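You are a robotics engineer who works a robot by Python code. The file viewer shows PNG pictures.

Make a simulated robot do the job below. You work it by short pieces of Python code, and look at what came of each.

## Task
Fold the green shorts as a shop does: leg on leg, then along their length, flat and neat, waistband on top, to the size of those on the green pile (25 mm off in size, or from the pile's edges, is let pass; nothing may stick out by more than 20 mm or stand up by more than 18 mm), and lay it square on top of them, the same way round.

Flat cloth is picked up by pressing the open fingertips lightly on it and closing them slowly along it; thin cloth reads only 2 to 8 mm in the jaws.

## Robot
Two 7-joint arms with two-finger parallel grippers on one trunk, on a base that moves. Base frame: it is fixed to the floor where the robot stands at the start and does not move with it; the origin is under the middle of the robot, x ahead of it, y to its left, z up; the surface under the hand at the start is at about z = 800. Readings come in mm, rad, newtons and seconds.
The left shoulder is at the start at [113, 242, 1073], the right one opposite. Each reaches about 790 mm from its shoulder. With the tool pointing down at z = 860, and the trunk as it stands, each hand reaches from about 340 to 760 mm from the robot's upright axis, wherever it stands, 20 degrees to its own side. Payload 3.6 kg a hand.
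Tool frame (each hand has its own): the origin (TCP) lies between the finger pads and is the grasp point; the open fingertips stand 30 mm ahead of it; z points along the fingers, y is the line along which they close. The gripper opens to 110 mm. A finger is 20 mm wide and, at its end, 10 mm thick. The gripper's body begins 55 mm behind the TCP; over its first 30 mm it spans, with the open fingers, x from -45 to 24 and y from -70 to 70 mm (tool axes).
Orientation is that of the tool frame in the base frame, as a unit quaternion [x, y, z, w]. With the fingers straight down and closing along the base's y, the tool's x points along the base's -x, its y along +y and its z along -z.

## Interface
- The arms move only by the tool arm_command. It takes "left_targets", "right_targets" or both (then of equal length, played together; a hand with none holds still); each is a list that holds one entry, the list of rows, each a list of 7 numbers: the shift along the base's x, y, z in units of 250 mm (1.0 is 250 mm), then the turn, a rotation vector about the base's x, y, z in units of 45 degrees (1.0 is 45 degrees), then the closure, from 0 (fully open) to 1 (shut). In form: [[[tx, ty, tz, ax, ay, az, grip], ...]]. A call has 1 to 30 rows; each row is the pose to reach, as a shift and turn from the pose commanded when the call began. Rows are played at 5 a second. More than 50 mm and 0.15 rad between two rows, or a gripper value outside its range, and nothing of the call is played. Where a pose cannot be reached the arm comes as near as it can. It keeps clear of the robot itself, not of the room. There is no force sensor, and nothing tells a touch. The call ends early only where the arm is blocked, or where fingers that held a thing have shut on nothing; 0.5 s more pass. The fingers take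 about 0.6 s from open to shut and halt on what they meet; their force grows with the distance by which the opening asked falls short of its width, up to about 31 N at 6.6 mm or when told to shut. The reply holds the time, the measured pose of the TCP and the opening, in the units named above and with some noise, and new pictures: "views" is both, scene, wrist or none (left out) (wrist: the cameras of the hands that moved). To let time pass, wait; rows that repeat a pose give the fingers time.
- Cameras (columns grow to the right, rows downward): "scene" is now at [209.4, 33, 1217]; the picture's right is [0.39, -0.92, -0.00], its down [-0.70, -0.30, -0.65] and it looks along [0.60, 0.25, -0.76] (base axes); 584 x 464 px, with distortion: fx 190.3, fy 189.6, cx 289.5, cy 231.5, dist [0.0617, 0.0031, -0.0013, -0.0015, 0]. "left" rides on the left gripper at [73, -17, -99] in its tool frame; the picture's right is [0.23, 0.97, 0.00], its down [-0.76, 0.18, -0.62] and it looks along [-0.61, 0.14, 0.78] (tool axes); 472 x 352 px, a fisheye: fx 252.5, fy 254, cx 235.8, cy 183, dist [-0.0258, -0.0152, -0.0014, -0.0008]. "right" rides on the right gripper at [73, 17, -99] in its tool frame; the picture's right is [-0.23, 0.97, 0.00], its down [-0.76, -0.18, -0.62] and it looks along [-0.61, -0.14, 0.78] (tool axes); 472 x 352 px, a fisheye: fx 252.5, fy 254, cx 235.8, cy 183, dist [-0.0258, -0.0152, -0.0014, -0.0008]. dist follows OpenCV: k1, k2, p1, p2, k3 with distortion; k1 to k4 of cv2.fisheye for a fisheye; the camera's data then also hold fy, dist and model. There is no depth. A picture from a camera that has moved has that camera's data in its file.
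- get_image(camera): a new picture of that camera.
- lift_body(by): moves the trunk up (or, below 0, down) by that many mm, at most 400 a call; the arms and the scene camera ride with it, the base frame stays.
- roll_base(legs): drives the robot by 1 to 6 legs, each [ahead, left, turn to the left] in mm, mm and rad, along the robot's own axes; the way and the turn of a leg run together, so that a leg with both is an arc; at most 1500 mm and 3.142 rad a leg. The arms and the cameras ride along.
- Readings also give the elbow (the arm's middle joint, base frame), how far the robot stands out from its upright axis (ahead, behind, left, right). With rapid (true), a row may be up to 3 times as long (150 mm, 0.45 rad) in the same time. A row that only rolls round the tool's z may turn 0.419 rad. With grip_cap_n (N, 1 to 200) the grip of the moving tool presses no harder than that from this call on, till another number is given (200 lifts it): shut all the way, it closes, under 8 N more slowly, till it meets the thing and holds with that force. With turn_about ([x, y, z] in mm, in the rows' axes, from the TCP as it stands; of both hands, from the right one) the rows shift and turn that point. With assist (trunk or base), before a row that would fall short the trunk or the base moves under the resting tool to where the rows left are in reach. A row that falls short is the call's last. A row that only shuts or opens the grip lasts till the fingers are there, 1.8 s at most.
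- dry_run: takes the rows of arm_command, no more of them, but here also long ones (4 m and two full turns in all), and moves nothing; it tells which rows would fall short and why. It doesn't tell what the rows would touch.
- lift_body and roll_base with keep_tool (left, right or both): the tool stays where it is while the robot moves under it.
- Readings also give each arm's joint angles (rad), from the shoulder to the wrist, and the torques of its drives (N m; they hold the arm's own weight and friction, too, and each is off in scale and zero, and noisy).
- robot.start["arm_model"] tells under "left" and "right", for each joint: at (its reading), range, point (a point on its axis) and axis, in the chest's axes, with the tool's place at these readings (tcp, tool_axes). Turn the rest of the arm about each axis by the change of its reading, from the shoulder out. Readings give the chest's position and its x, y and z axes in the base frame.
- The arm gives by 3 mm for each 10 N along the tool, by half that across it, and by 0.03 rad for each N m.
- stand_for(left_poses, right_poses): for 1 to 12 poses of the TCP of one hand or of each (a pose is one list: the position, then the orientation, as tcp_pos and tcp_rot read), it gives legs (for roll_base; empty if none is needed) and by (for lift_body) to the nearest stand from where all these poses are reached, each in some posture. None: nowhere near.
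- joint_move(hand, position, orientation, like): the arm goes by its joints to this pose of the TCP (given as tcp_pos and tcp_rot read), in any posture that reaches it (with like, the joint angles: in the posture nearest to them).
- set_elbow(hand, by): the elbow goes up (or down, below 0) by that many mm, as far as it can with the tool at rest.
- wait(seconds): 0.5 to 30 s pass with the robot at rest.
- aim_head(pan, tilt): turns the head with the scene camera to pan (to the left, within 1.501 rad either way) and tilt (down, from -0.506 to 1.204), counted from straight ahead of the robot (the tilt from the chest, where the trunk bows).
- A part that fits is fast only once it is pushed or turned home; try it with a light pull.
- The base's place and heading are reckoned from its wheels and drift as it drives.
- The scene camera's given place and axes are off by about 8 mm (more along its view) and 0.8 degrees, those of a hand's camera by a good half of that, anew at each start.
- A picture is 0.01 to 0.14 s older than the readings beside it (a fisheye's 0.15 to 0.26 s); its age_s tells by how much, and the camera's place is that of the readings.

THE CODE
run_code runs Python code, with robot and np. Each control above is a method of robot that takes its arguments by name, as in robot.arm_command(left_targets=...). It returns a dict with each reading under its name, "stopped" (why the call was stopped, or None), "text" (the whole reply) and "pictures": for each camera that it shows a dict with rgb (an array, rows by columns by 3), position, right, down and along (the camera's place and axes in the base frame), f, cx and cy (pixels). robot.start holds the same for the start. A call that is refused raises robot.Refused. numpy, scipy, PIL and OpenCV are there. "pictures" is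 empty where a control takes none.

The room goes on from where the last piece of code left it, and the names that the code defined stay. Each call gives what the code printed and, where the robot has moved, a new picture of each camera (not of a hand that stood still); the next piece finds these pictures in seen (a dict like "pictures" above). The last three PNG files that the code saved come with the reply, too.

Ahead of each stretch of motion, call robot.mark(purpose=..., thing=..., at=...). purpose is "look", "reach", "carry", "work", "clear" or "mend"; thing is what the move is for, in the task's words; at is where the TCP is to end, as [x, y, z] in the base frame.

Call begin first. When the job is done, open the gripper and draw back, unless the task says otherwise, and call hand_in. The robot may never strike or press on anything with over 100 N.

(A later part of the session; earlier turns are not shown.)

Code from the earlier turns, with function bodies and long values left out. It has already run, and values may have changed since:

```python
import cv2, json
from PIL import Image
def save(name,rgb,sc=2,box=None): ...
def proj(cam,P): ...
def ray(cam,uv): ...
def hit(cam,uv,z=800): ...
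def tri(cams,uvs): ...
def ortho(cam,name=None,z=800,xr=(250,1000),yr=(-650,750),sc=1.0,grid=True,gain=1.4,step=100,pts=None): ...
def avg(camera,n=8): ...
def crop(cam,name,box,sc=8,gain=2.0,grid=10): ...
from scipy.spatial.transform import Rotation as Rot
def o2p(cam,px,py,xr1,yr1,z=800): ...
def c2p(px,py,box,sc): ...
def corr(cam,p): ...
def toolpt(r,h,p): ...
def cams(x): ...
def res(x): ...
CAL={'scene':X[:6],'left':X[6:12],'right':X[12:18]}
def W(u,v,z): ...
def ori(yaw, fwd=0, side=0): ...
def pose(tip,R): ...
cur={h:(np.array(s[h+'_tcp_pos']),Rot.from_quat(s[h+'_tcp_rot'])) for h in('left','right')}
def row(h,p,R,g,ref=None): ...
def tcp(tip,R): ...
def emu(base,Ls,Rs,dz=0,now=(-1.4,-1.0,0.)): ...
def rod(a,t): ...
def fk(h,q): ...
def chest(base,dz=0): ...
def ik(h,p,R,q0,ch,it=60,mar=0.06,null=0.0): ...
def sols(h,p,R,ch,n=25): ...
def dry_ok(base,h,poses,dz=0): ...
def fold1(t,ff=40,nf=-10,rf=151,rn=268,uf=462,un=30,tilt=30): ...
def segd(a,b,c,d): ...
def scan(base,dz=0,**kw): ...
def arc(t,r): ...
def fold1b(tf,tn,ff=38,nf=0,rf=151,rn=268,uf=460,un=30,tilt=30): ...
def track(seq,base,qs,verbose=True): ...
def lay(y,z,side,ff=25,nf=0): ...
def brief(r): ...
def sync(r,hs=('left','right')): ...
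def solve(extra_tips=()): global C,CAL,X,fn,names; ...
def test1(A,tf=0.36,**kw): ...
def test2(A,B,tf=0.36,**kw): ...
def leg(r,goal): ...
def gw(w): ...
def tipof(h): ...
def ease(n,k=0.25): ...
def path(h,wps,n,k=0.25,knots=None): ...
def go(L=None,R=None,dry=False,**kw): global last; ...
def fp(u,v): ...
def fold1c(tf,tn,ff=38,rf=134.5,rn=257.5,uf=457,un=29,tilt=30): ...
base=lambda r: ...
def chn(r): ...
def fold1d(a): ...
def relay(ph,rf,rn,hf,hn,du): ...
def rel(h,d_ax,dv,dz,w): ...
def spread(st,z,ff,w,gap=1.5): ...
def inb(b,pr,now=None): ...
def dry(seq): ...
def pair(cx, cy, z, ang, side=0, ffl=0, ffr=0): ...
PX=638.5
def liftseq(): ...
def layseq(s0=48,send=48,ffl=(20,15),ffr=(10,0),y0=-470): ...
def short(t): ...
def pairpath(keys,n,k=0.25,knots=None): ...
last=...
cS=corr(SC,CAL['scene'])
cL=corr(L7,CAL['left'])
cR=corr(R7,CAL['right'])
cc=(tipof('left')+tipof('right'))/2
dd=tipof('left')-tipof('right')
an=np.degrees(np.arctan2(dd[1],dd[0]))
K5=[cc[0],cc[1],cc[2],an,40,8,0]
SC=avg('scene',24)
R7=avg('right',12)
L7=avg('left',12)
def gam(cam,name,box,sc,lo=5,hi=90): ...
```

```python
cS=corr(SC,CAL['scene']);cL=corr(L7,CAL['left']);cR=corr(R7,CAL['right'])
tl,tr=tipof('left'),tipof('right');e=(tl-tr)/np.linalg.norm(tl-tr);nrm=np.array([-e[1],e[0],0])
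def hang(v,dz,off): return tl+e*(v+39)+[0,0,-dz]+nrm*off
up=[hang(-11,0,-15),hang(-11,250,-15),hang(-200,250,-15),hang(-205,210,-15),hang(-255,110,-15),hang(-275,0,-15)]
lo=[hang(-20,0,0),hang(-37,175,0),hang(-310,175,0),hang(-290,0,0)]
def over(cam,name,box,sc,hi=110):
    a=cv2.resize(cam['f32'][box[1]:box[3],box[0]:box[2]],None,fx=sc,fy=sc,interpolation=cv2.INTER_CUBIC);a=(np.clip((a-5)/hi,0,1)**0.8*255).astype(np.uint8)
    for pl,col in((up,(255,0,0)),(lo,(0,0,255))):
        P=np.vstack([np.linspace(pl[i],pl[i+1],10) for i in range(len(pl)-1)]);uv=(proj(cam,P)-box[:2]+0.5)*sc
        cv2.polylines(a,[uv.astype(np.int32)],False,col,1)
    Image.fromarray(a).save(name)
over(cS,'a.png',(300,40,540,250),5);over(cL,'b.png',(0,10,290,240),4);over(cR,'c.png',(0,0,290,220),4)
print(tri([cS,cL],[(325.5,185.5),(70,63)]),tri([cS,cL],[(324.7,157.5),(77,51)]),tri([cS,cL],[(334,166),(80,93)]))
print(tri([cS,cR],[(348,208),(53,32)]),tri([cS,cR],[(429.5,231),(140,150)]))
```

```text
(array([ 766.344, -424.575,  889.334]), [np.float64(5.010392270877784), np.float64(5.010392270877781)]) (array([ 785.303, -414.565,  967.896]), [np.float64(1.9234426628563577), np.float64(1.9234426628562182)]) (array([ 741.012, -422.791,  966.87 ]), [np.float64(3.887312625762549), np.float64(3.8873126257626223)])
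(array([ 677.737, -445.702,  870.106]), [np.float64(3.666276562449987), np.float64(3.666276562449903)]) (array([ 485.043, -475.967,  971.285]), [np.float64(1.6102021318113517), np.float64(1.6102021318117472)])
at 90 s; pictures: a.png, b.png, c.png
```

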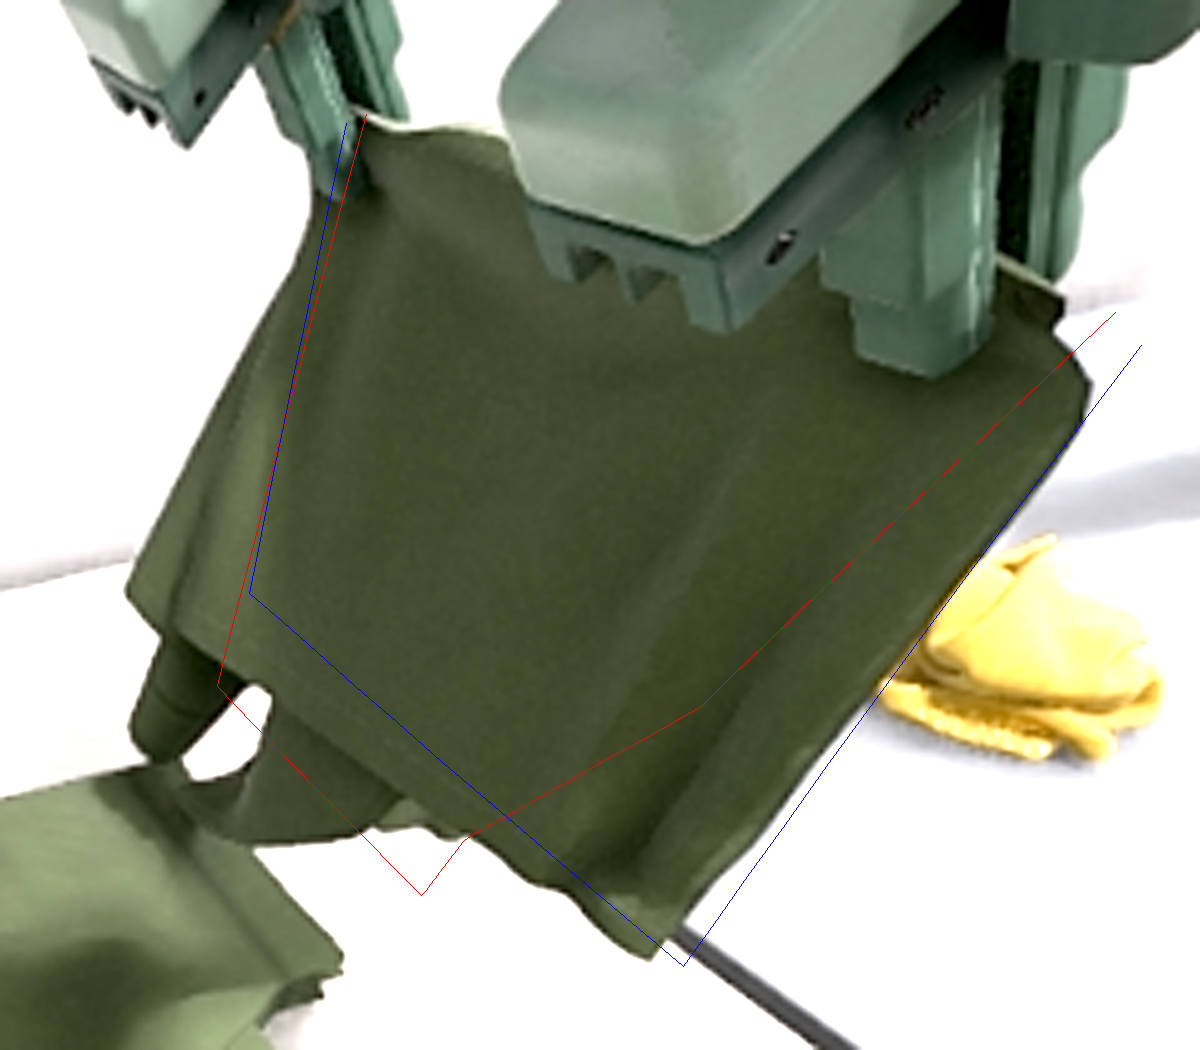

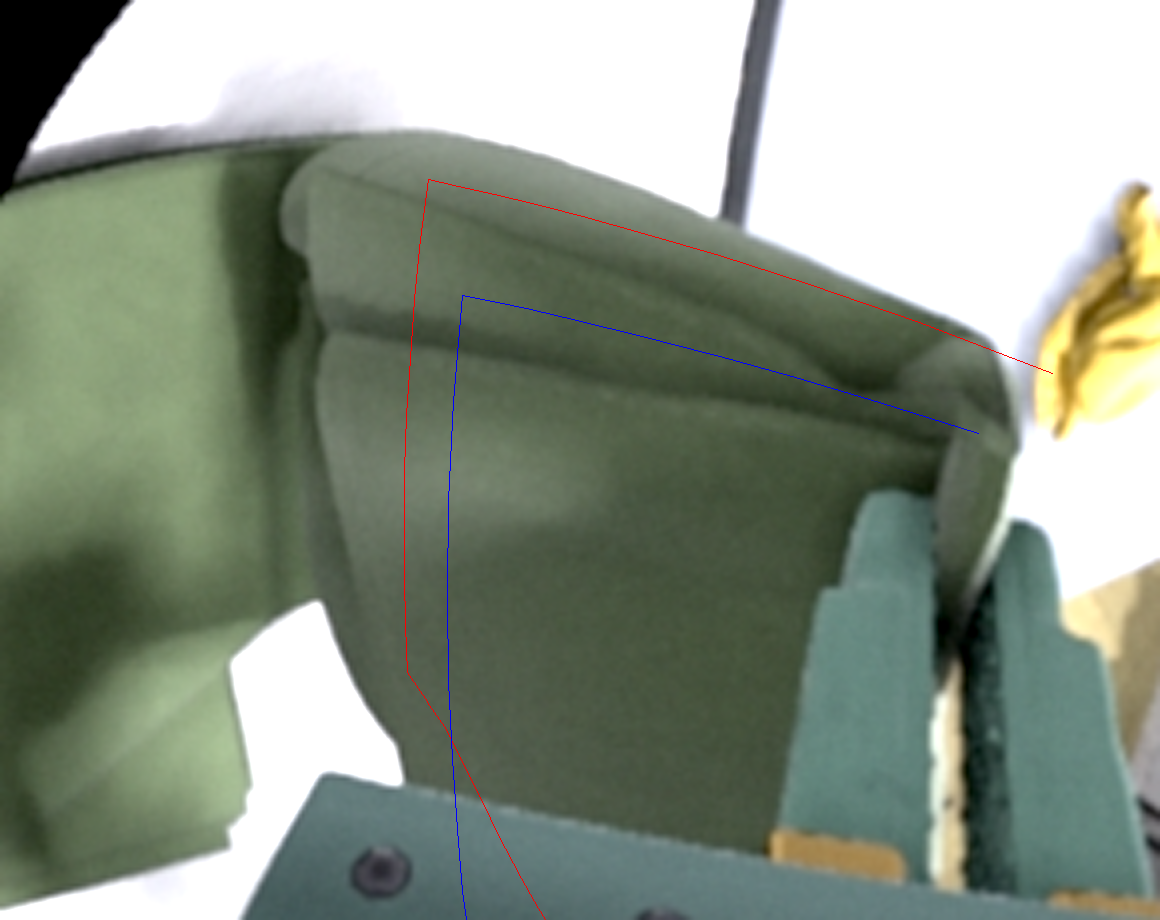

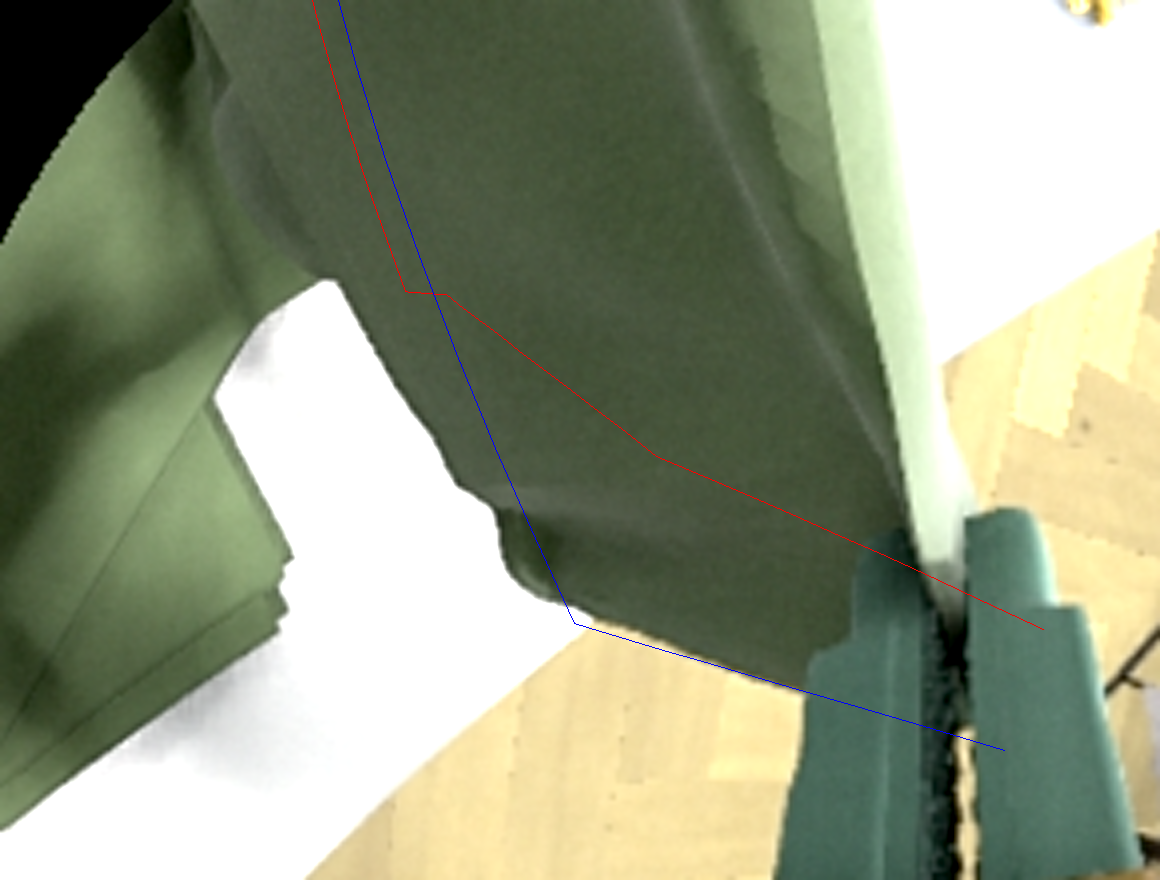

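```python
NOW=base(last);print(NOW)
Dd=(65,270,-18)
def rf(b,x,y): return (np.array(b[:2])+Rot.from_euler('z',b[2],degrees=True).apply([x,y,0])[:2]).tolist()
def keyat(b,x,y,z,ang,side,ffl=0,ffr=0): return rf(b,x,y)+[z,ang+b[2],side,ffl,ffr]
K7=[PX,-470,1150,2.5,48,8,0]
back=[K7,keyat(NOW,550,-130,1150,35,40,5),keyat(NOW,510,-60,1135,60,25,0)]
down=[keyat(Dd,510,-60,1135,60,25),keyat(Dd,440,-10,1100,85,10),keyat(Dd,415,20,1070,90,5),keyat(Dd,470,35,1010,90,0),keyat(Dd,560,45,915,90,-8),keyat(Dd,640,50,820,90,-15)]
print(short(dry([pair(*k) for k in back[1:]]+[[inb(Dd,p) for p in pair(*k)] for k in down])))
print(np.round(down,0))
```

```text
(148.9, -106.6, np.float64(-17.303325412950862))
[('r', 'row 8 ', 'the arm is stretched', '11.0')]
[[ 531.   55. 1135.   42.   25.    0.    0.]
 [ 480.  125. 1100.   67.   10.    0.    0.]
 [ 466.  161. 1070.   72.    5.    0.    0.]
 [ 523.  158. 1010.   72.    0.    0.    0.]
 [ 611.  140.  915.   72.   -8.    0.    0.]
 [ 689.  120.  820.   72.  -15.    0.    0.]]
at 90 s; pictures: scene
```

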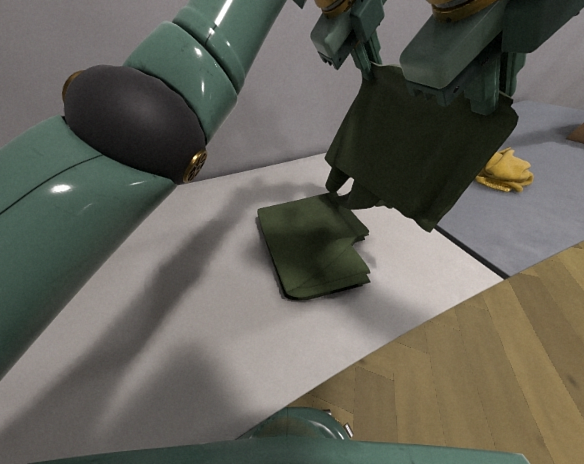

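```python
L,R=pairpath(back,16,0.3)
if go(L,R,dry=True):
    robot.mark(purpose='mend',thing='green shorts, back to the free table',at=[460,-20,1160])
    r=go(L,R)
    r=robot.roll_base(legs=leg(last,Dd));brief(r);last=r;sync(r);print(r['text'][-60:])
    SD=avg('scene',12);gam(SD,'a.png',(170,50,470,330),4.5,hi=120)
```

```text
left max step 19 mm 0.079 rad
right max step 7 mm 0.084 rad
every row is in reach
left err [ 0.2  0.  -0.6] rot err [ 0.005 -0.009  0.002] w 6.7 tau [20.8, 0.6, 5.77, -1.26, -0.4, -0.17, -0.02]
right err [-0.   0.8  0. ] rot err [ 0.     0.004 -0.002] w 4.0 tau [10.35, -2.12, 3.94, -4.52, -0.31, -0.29, 0.07]
stopped: None t 93.3 chest [238.8, -132.3, 1079.7]
stopped: None t 96.9 base [63.2, 276.8, -0.307] chest [156.3, 249.0, 1079.8]
left [606.4, 146.0, 1162.1] [0.911, 0.351, 0.08, 0.203] w 6.7 q [2.061, 0.262, -1.004, 1.494, 2.356, -2.403, 0.028] tau [20.13, 1.09, 5.7, -0.83, -0.49, -0.12, 0.04]
right [444.1, -0.8, 1162.5] [0.911, 0.351, 0.077, 0.202] w 4.0 q [2.712, 0.56, -1.688, 1.92, -1.972, 2.231, -0.555] tau [9.41, -1.92, 3.91, -4.45, -0.28, -0.26, 0.05]
], [0.2476, -0.0795, 0.9656]]
head pan, tilt: [0.002, 0.848]
at 99 s; pictures: scene, right, left, a.png
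```

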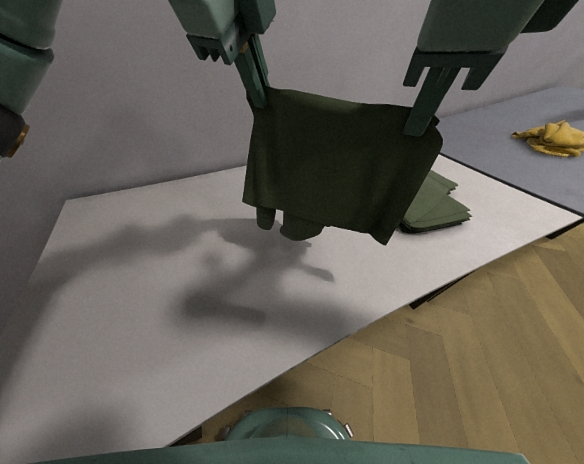

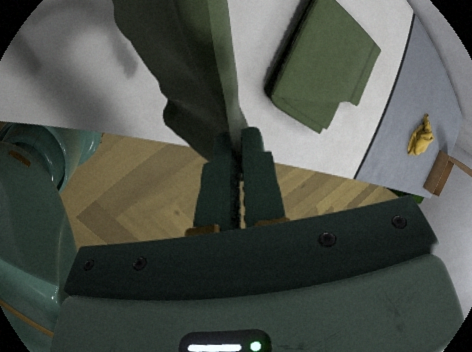

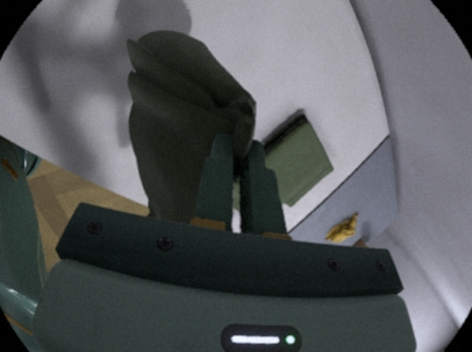

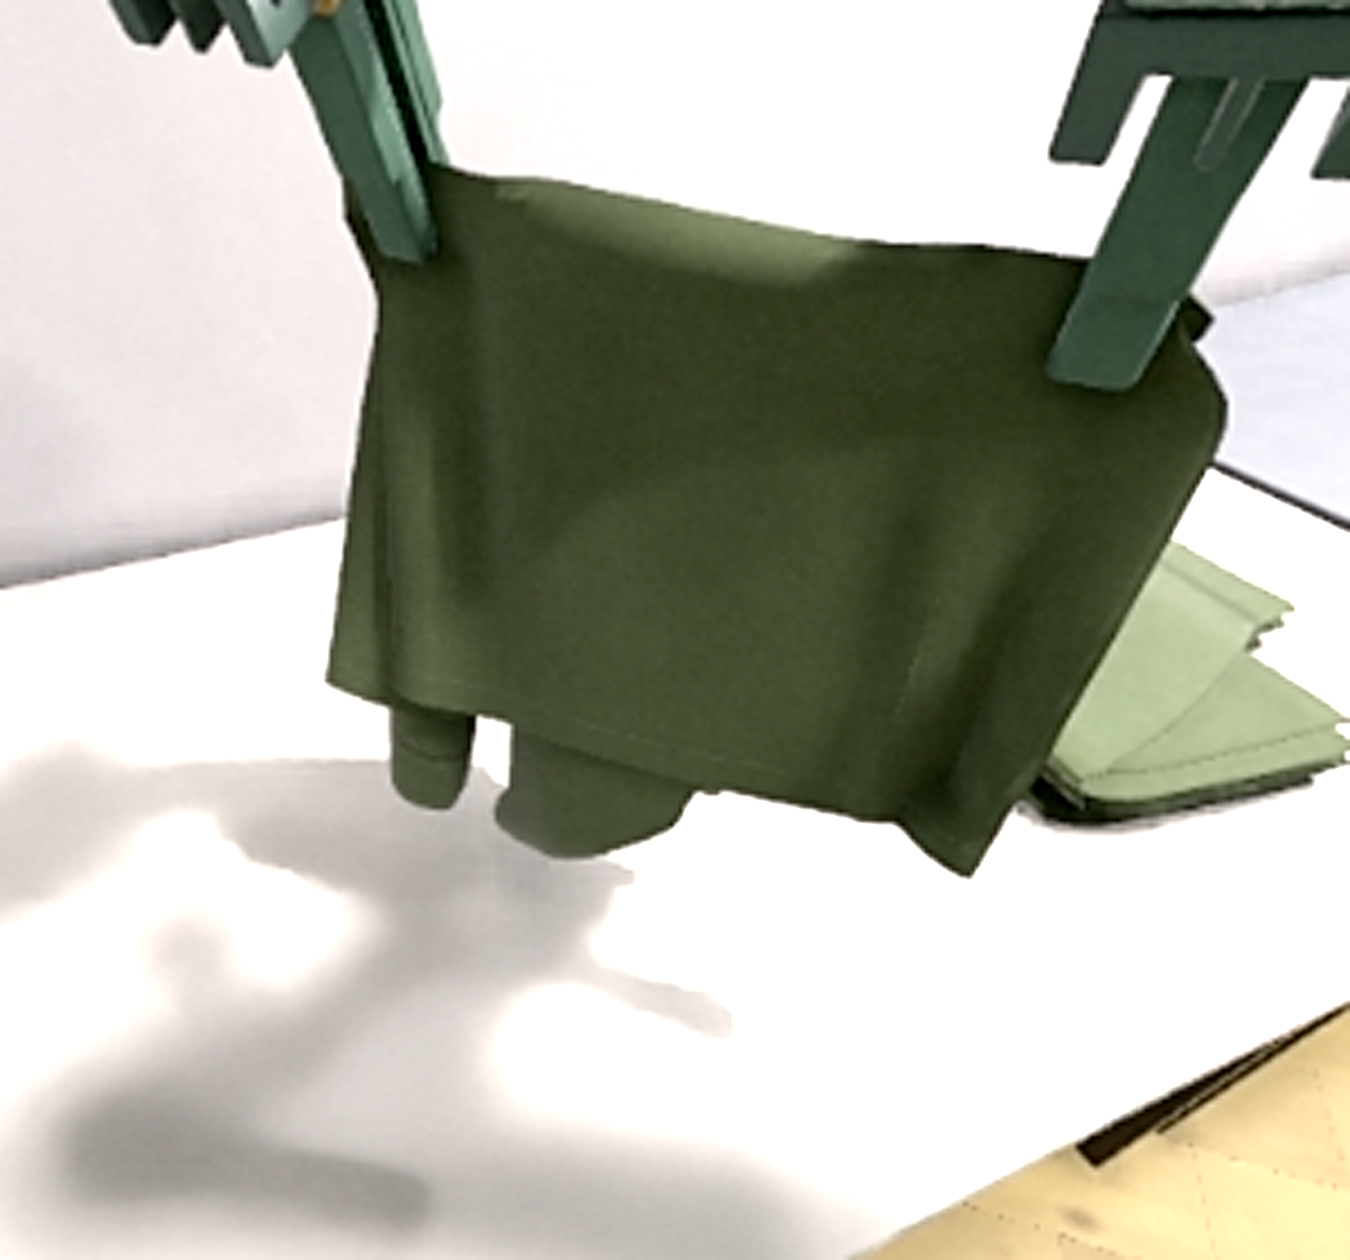

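```python
NOW=base(last)
def curkey(side,ffl=0,ffr=0):
    cc=(tipof('left')+tipof('right'))/2;dd=tipof('left')-tipof('right');return [cc[0],cc[1],cc[2],np.degrees(np.arctan2(dd[1],dd[0])),side,ffl,ffr]
Ka=curkey(25)
for Kb in(keyat(NOW,470,0,1110,80,-35),keyat(NOW,440,0,1105,80,-35),keyat(NOW,440,0,1105,80,-25),keyat(NOW,440,-20,1105,70,-30),keyat(NOW,430,-20,1100,70,-20)):
    L,R=pairpath([Ka,Kb],16,0.3)
    if go(L,R,dry=True):
        robot.mark(purpose='mend',thing='green shorts, back to the free table',at=tcp(*R[-1][:2]).tolist())
        r=go(L,R);print(Kb);break
SD=avg('scene',12);R8=avg('right',8);L8=avg('left',8)
gam(SD,'a.png',(140,70,470,370),4,hi=120);gam(R8,'b.png',(170,0,472,250),4,hi=130);gam(L8,'c.png',(170,0,472,250),4,hi=130)
```

```text
left max step 7 mm 0.088 rad
right max step 5 mm 0.088 rad
left hand would fall short: row 7, 8, 9, 10, 11, 12, 13, 14, 15, 16 (row 7: joint 5 at its end (1 is at the shoulder); short by 6.0 mm and 0.087 rad; the last pose is in reach with the trunk moved by 50.0 mm; with assist the robot looks for a place from which the rows are in reach)
left max step 9 mm 0.088 rad
right max step 5 mm 0.088 rad
left hand would fall short: row 7, 8, 9, 10, 11, 12, 13, 14, 15, 16 (row 7: joint 5 at its end (1 is at the shoulder); short by 8.0 mm and 0.087 rad; another posture of the arm reaches the last pose; with assist the robot looks for a place from which the rows are in reach)
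left max step 9 mm 0.075 rad
right max step 5 mm 0.075 rad
left hand would fall short: row 8, 9, 10, 11, 12, 13, 14, 15, 16 (row 8: joint 5 at its end (1 is at the shoulder); short by 10.0 mm and 0.087 rad; another posture of the arm reaches the last pose; with assist the robot looks for a place from which the rows are in reach)
left max step 7 mm 0.078 rad
right max step 4 mm 0.078 rad
left hand would fall short: row 7, 8, 9, 10, 11, 12, 13, 14, 15, 16 (row 7: joint 5 at its end (1 is at the shoulder); short by 4.0 mm and 0.035 rad; another posture of the arm reaches the last pose; with assist the robot looks for a place from which the rows are in reach)
left max step 8 mm 0.064 rad
right max step 5 mm 0.064 rad
left hand would fall short: row 9, 10, 11, 12, 13, 14, 15, 16 (row 9: joint 5 at its end (1 is at the shoulder); short by 10.0 mm and 0.087 rad; another posture of the arm reaches the last pose; with assist the robot looks for a place from which the rows are in reach)
at 99 s; pictures: scene, a.png, b.png, c.png
```

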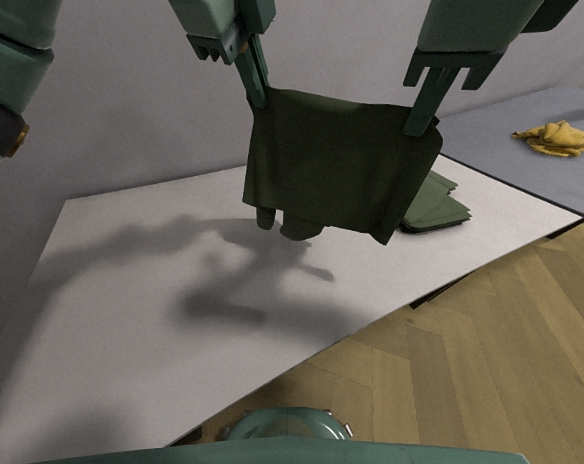

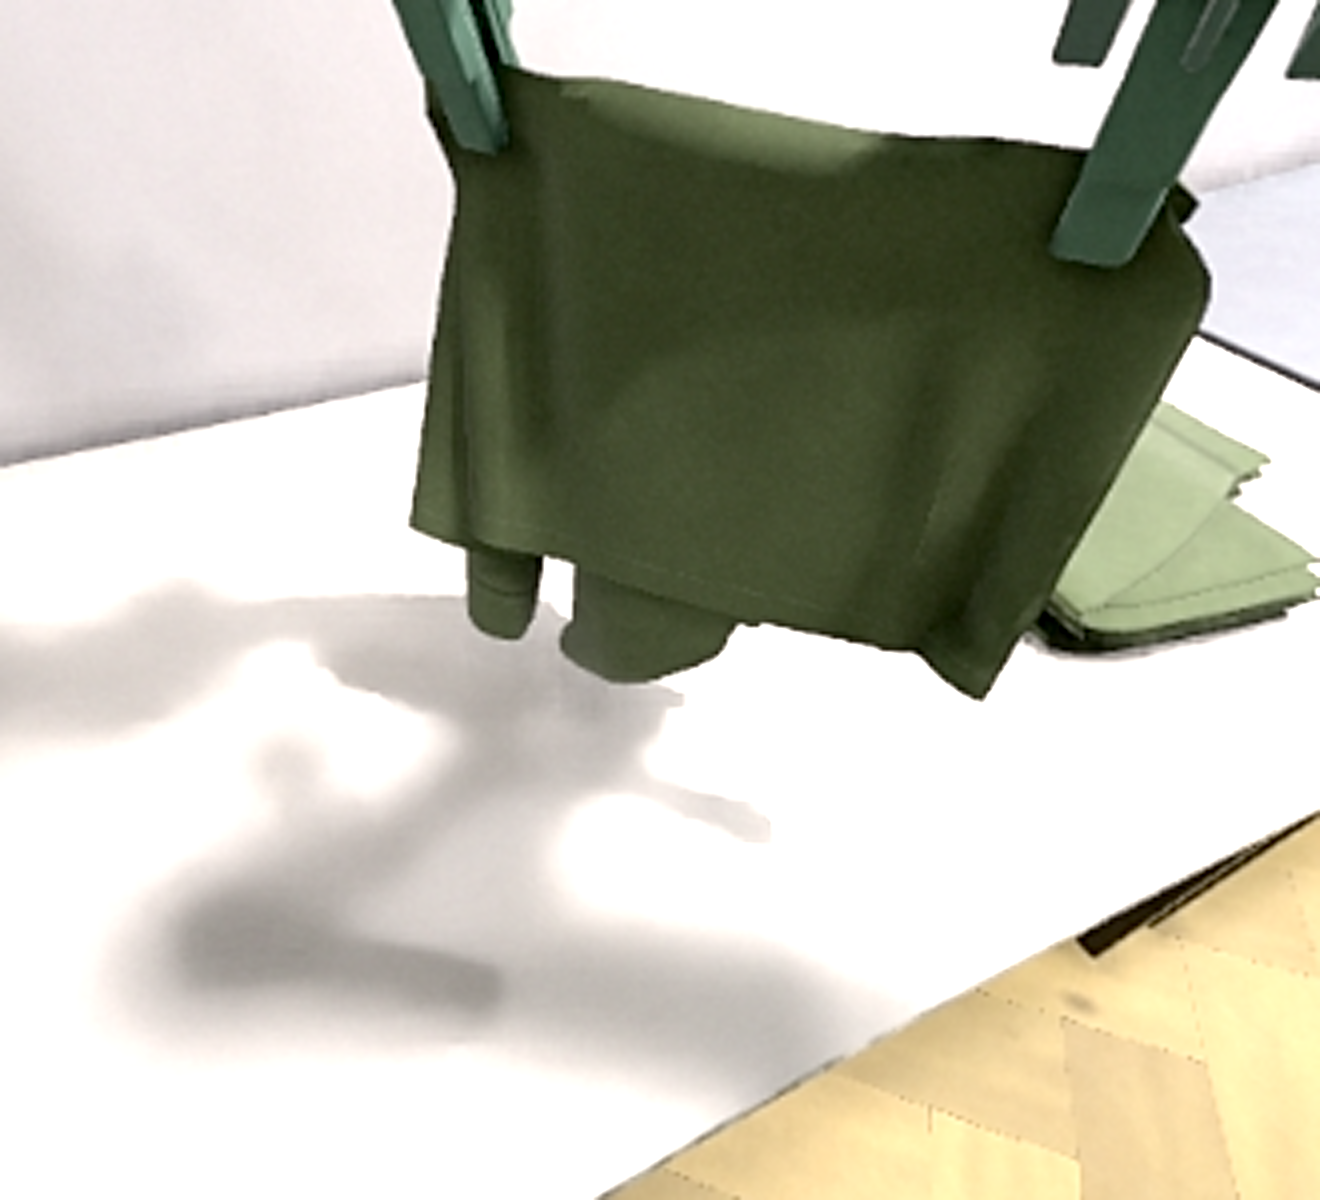

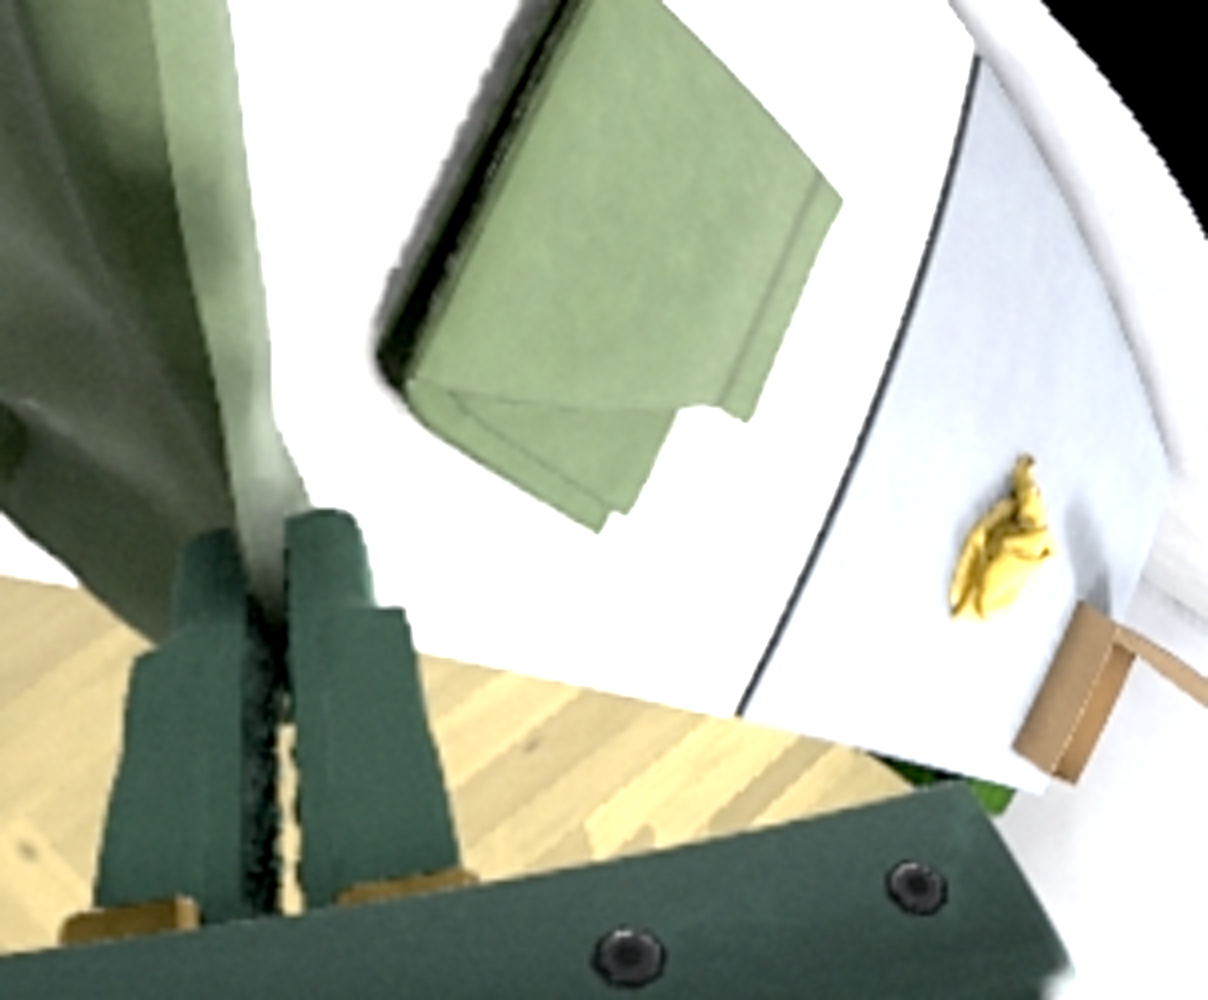

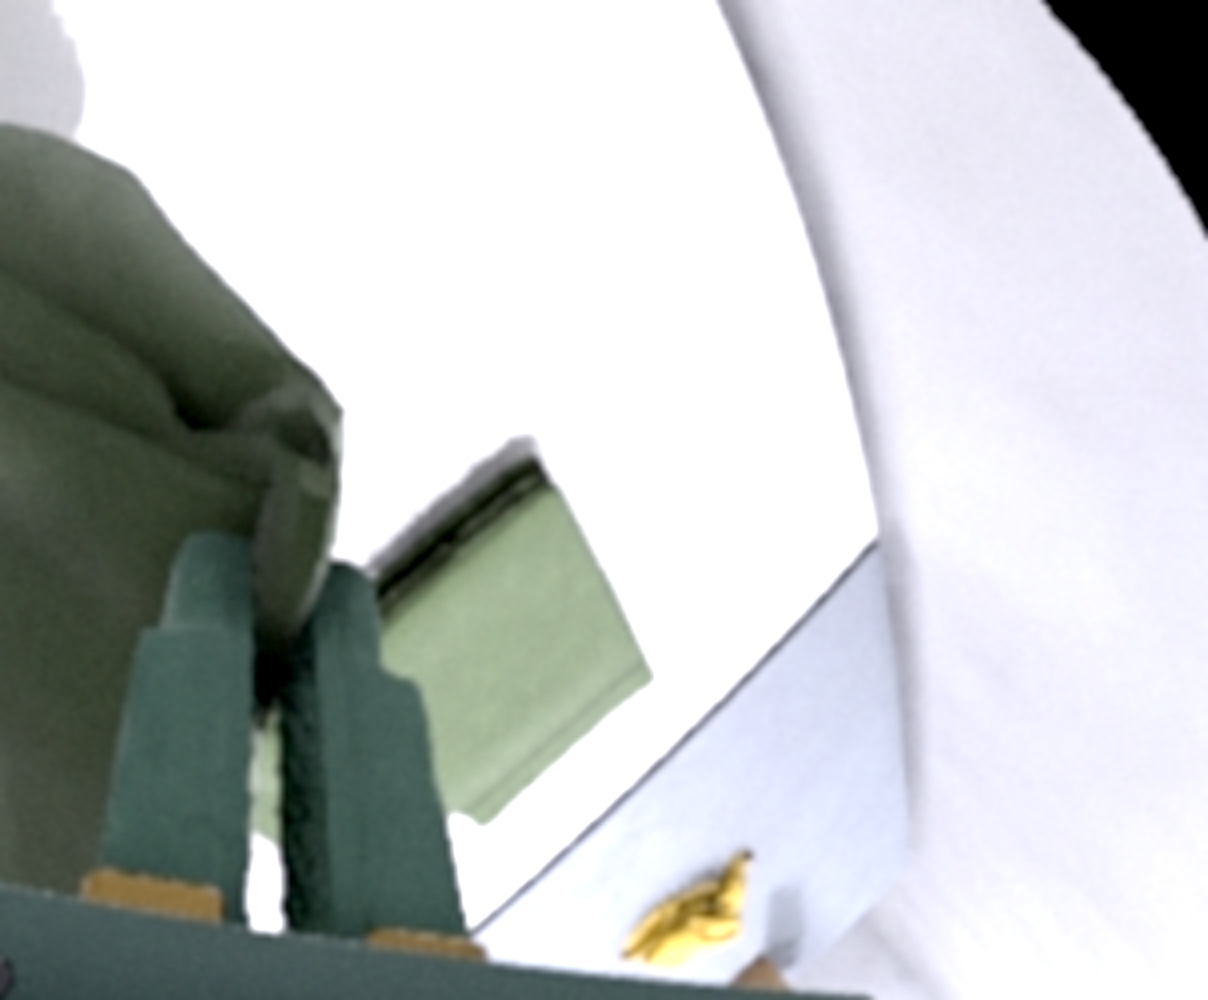

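```python
keys=[Ka,keyat(NOW,440,-25,1115,80,15),keyat(NOW,385,-5,1095,88,8),keyat(NOW,440,15,1030,90,4),keyat(NOW,530,30,935,90,-3),keyat(NOW,625,35,825,90,-10)]
L1_,R1_=pairpath(keys[:3],12,0.35);L2_,R2_=pairpath(keys[2:],20,0.25)
t=dry(list(zip(L1_,R1_))[1::2]+list(zip(L2_,R2_)));print(t)
if 'every' in t:
    robot.mark(purpose='mend',thing='green shorts, back to the free table',at=tcp(*R2_[-1][:2]).tolist())
    r=go(L1_,R1_);r=go(L2_,R2_)
    SD=avg('scene',12);gam(SD,'a.png',(160,130,420,390),5,hi=120)
```

```text
every row is in reach
left err [ 1.  -0.6 -0.1] rot err [-0.002 -0.011  0.   ] w 6.5 tau [12.27, -0.65, 4.79, -6.74, -0.21, -0.19, 0.06]
right err [-0.  -0.   0.1] rot err [-0.003  0.004 -0.   ] w 4.0 tau [9.07, -1.74, 3.83, -4.27, 0.0, -0.16, 0.05]
stopped: None t 102.2 chest [156.6, 248.5, 1079.0]
left err [-0.8 -0.   0.3] rot err [-0.002 -0.005 -0.004] w 6.5 tau [23.46, -0.43, 5.1, -1.51, -0.12, -0.03, -0.03]
right err [-0.4  0.1 -0. ] rot err [-0.006 -0.    -0.002] w 4.0 tau [18.17, -0.54, 3.94, -1.57, 0.18, -0.07, 0.09]
stopped: None t 107.1 chest [156.7, 248.7, 1079.1]
at 107 s; pictures: scene, right, left, a.png
```

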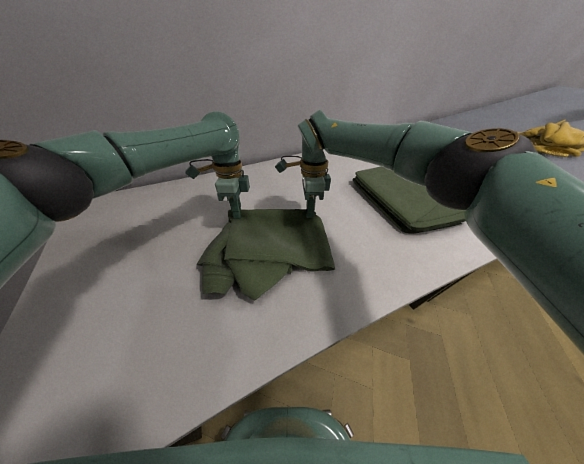

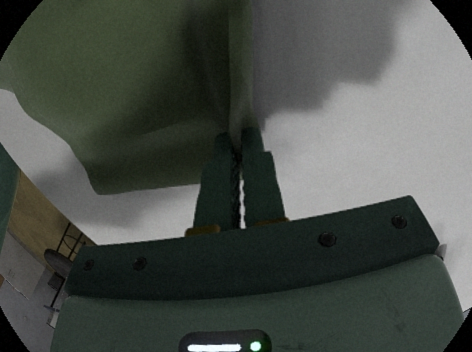

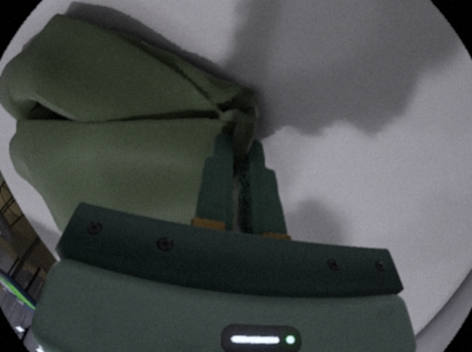

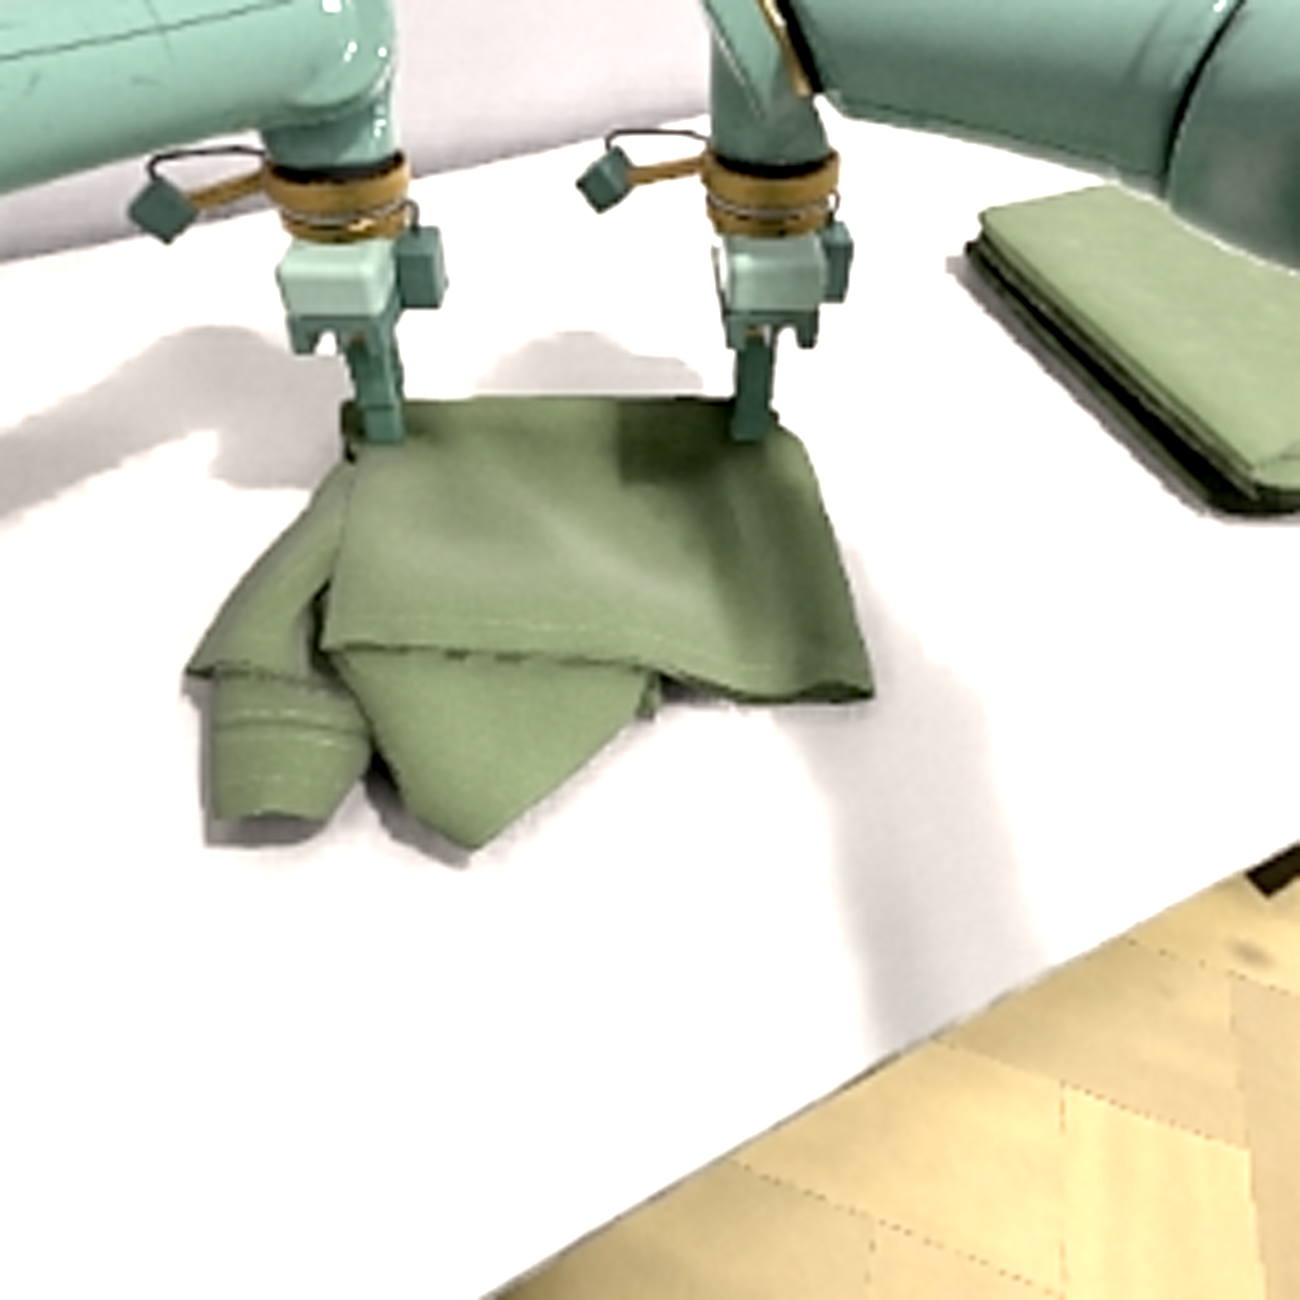

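```python
def RF(x,y,z,b=None): return np.array(rf(b or NOW,x,y)+[z])
NOW=base(last);hd=NOW[2]
Rv=ori(hd-90)
L=path('left',[(tipof('left')+[0,0,2],cur['left'][1],gw(35)),(tipof('left')+[0,0,50],cur['left'][1],gw(50)),(RF(530,235,950),Rv,gw(60))],14,knots=[0.2,0.45,1],k=0.2)
R=path('right',[(tipof('right')+[0,0,2],cur['right'][1],gw(35)),(tipof('right')+[0,0,50],cur['right'][1],gw(50)),(RF(480,-130,930),Rv,gw(50))],14,knots=[0.2,0.45,1],k=0.2)
if go(L,R,dry=True):
    robot.mark(purpose='mend',thing='hem of the top leg',at=tcp(*R[-1][:2]).tolist())
    r=go(L,R)
    SD=avg('scene',12);L9=avg('left',8);R9=avg('right',8)
    ortho(corr(SD,CAL['scene']),'a.png',z=812,xr=(380,820),yr=(-120,420),sc=2.5,step=50,gain=2)
    gam(L9,'b.png',(60,0,420,260),4,hi=120)
```

```text
left max step 31 mm 0.026 rad
right max step 36 mm 0.026 rad
every row is in reach
left err [-0.2 -0.7  0. ] rot err [0.    0.003 0.002] w 59.7 tau [17.95, -2.38, 5.98, -2.33, 0.13, -0.18, -0.04]
right err [ 0.  -0.3  0. ] rot err [ 0.003 -0.    -0.001] w 51.1 tau [13.09, -1.94, 6.14, -2.36, 0.2, -0.1, 0.0]
stopped: None t 110.7 chest [156.3, 248.6, 1079.9]
at 111 s; pictures: scene, right, left, a.png, b.png
```

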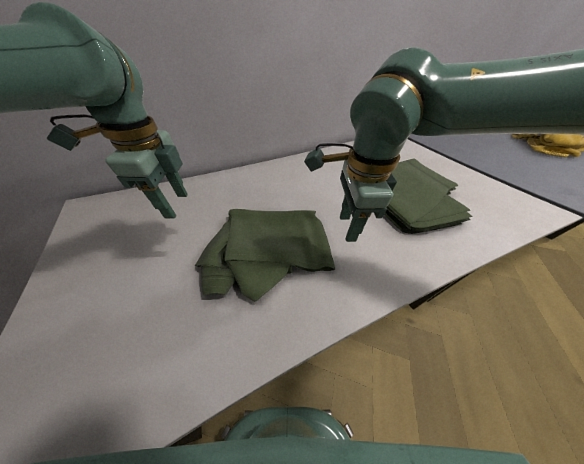

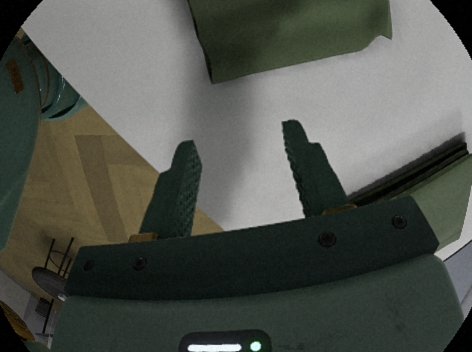

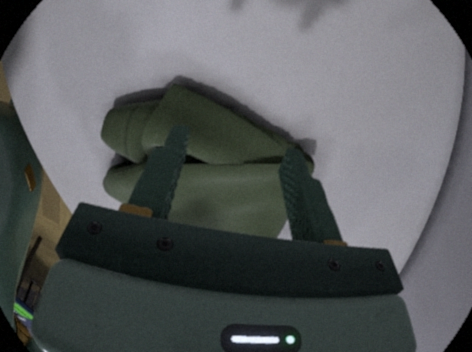

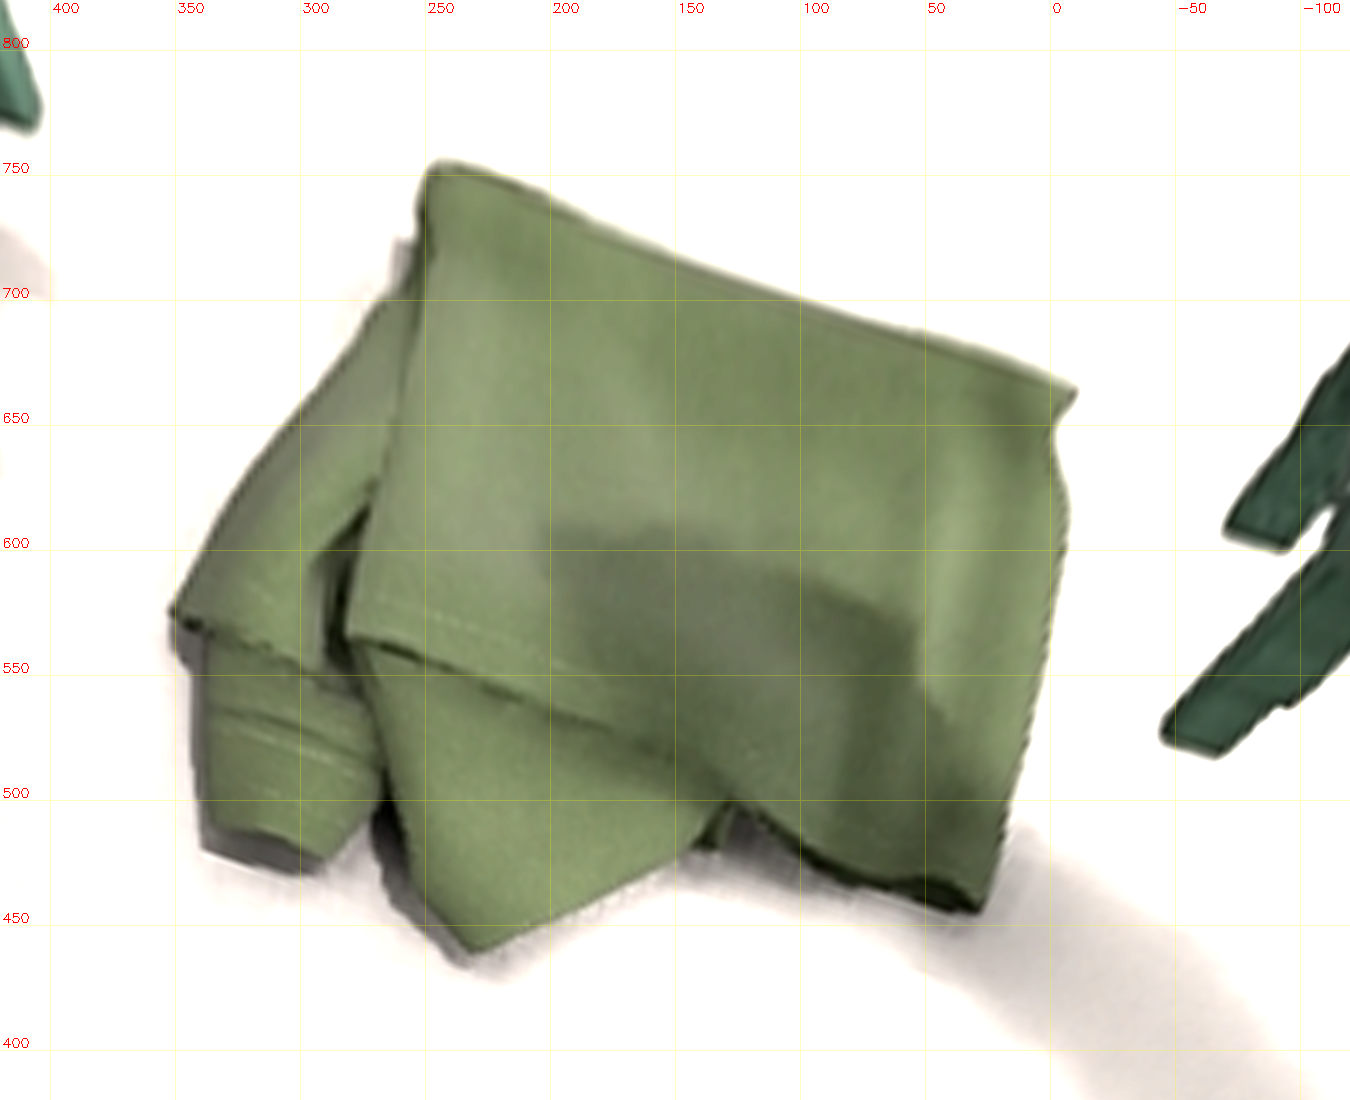

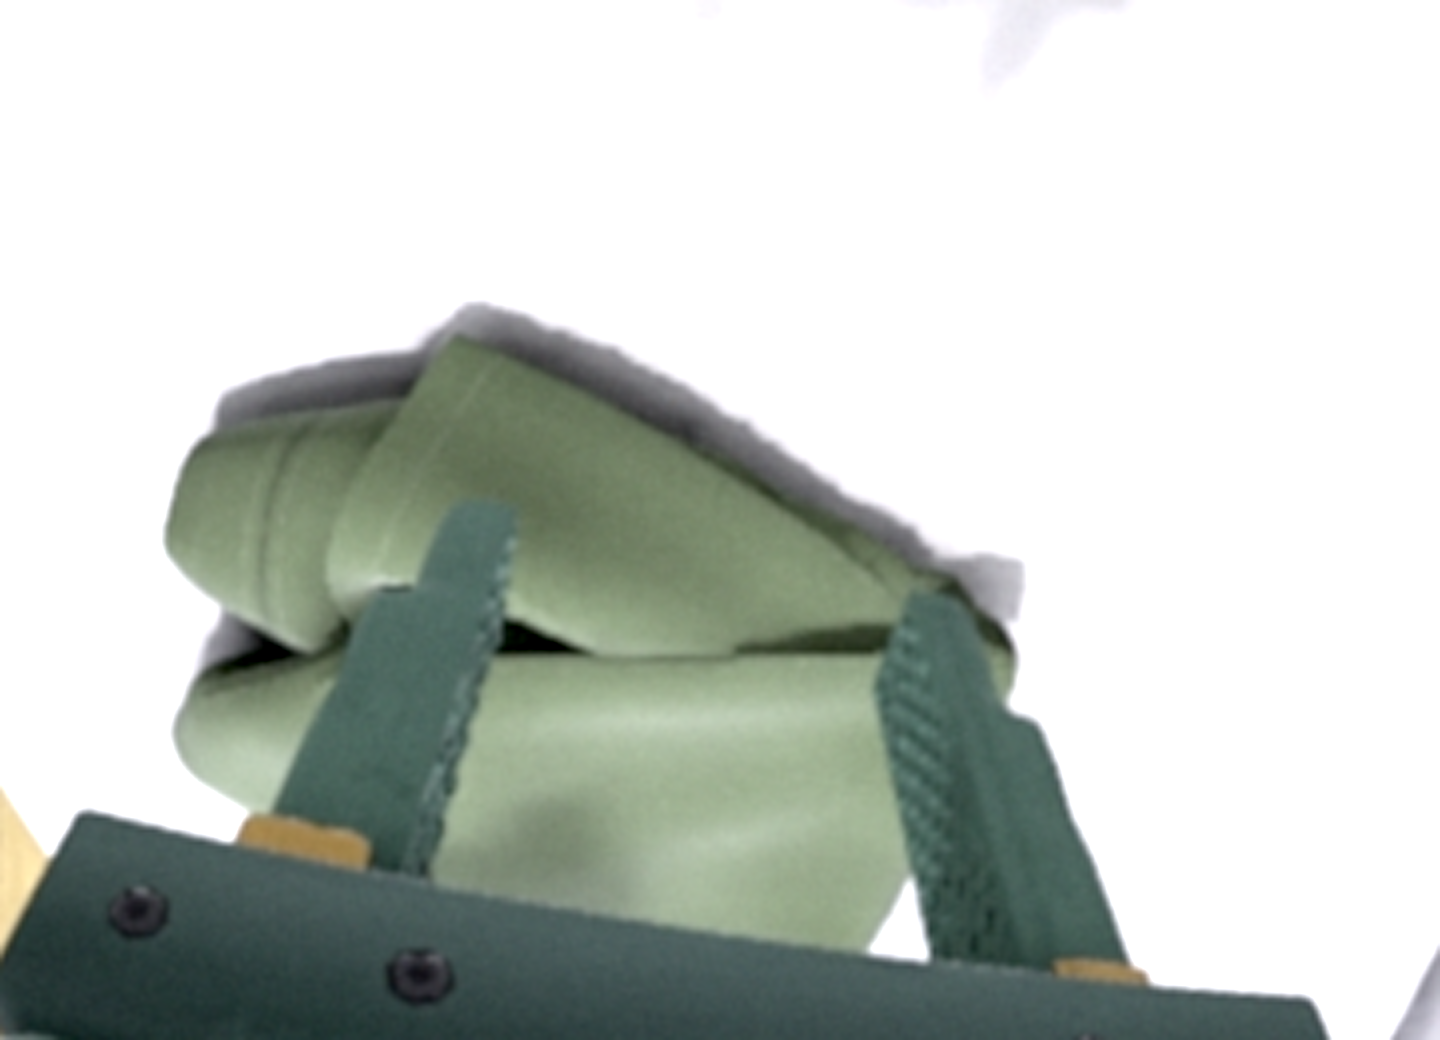

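```python
F3=np.array([np.cos(np.radians(hd)),np.sin(np.radians(hd)),0]);G3=np.array([-F3[1],F3[0],0])
gp=np.array([484,42,799.5])
R=path('right',[(gp+[0,0,45],Rv,gw(45)),(gp,Rv,gw(45))],12,knots=[0.6,1])
def Rfw(a): return ori(hd,a)*Rot.from_euler('z',90,degrees=True)
print((Rfw(0)*Rv.inv()).magnitude())
ws=[40,35,30,25,20,14,7,0,0,0]
Rc=[(gp+F3*(45-max(w,5))/2,Rv,gw(w)) for w in ws]
g1=Rc[-1][0]
arcp=[(g1+F3*(160-160*np.cos(a))+G3*10*a/np.pi+[0,0,150*np.sin(a)+25*a/np.pi],Rfw(45*np.clip((a/np.pi-0.3)/0.6,0,1)),1.0) for a in np.pi*ease(20,0.25)]
if go(None,R[1::2]+Rc[-1:]+arcp,dry=True):
    robot.mark(purpose='mend',thing='hem of the top leg',at=tcp(gp,Rv).tolist())
    r=go(None,R);r=go(None,Rc);print(arcp[-1][0])
```

```text
2.220446049250313e-16
right max step 33 mm 0.080 rad
every row is in reach
right err [-0.1 -0.3  0.5] rot err [-0.004  0.002 -0.002] w 45.0 tau [13.37, -1.72, 5.39, 0.46, 0.22, -0.11, 0.08]
stopped: None t 113.4 chest [156.1, 248.7, 1080.0]
right err [-0.5  0.2  1.3] rot err [-0.002  0.003 -0.002] w 5.5 tau [13.3, -1.54, 5.44, -0.44, 0.03, -0.21, 0.07]
stopped: None t 115.5 chest [156.0, 248.7, 1080.0]
[811.125 -51.216 824.5  ]
at 116 s; pictures: scene, right
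```

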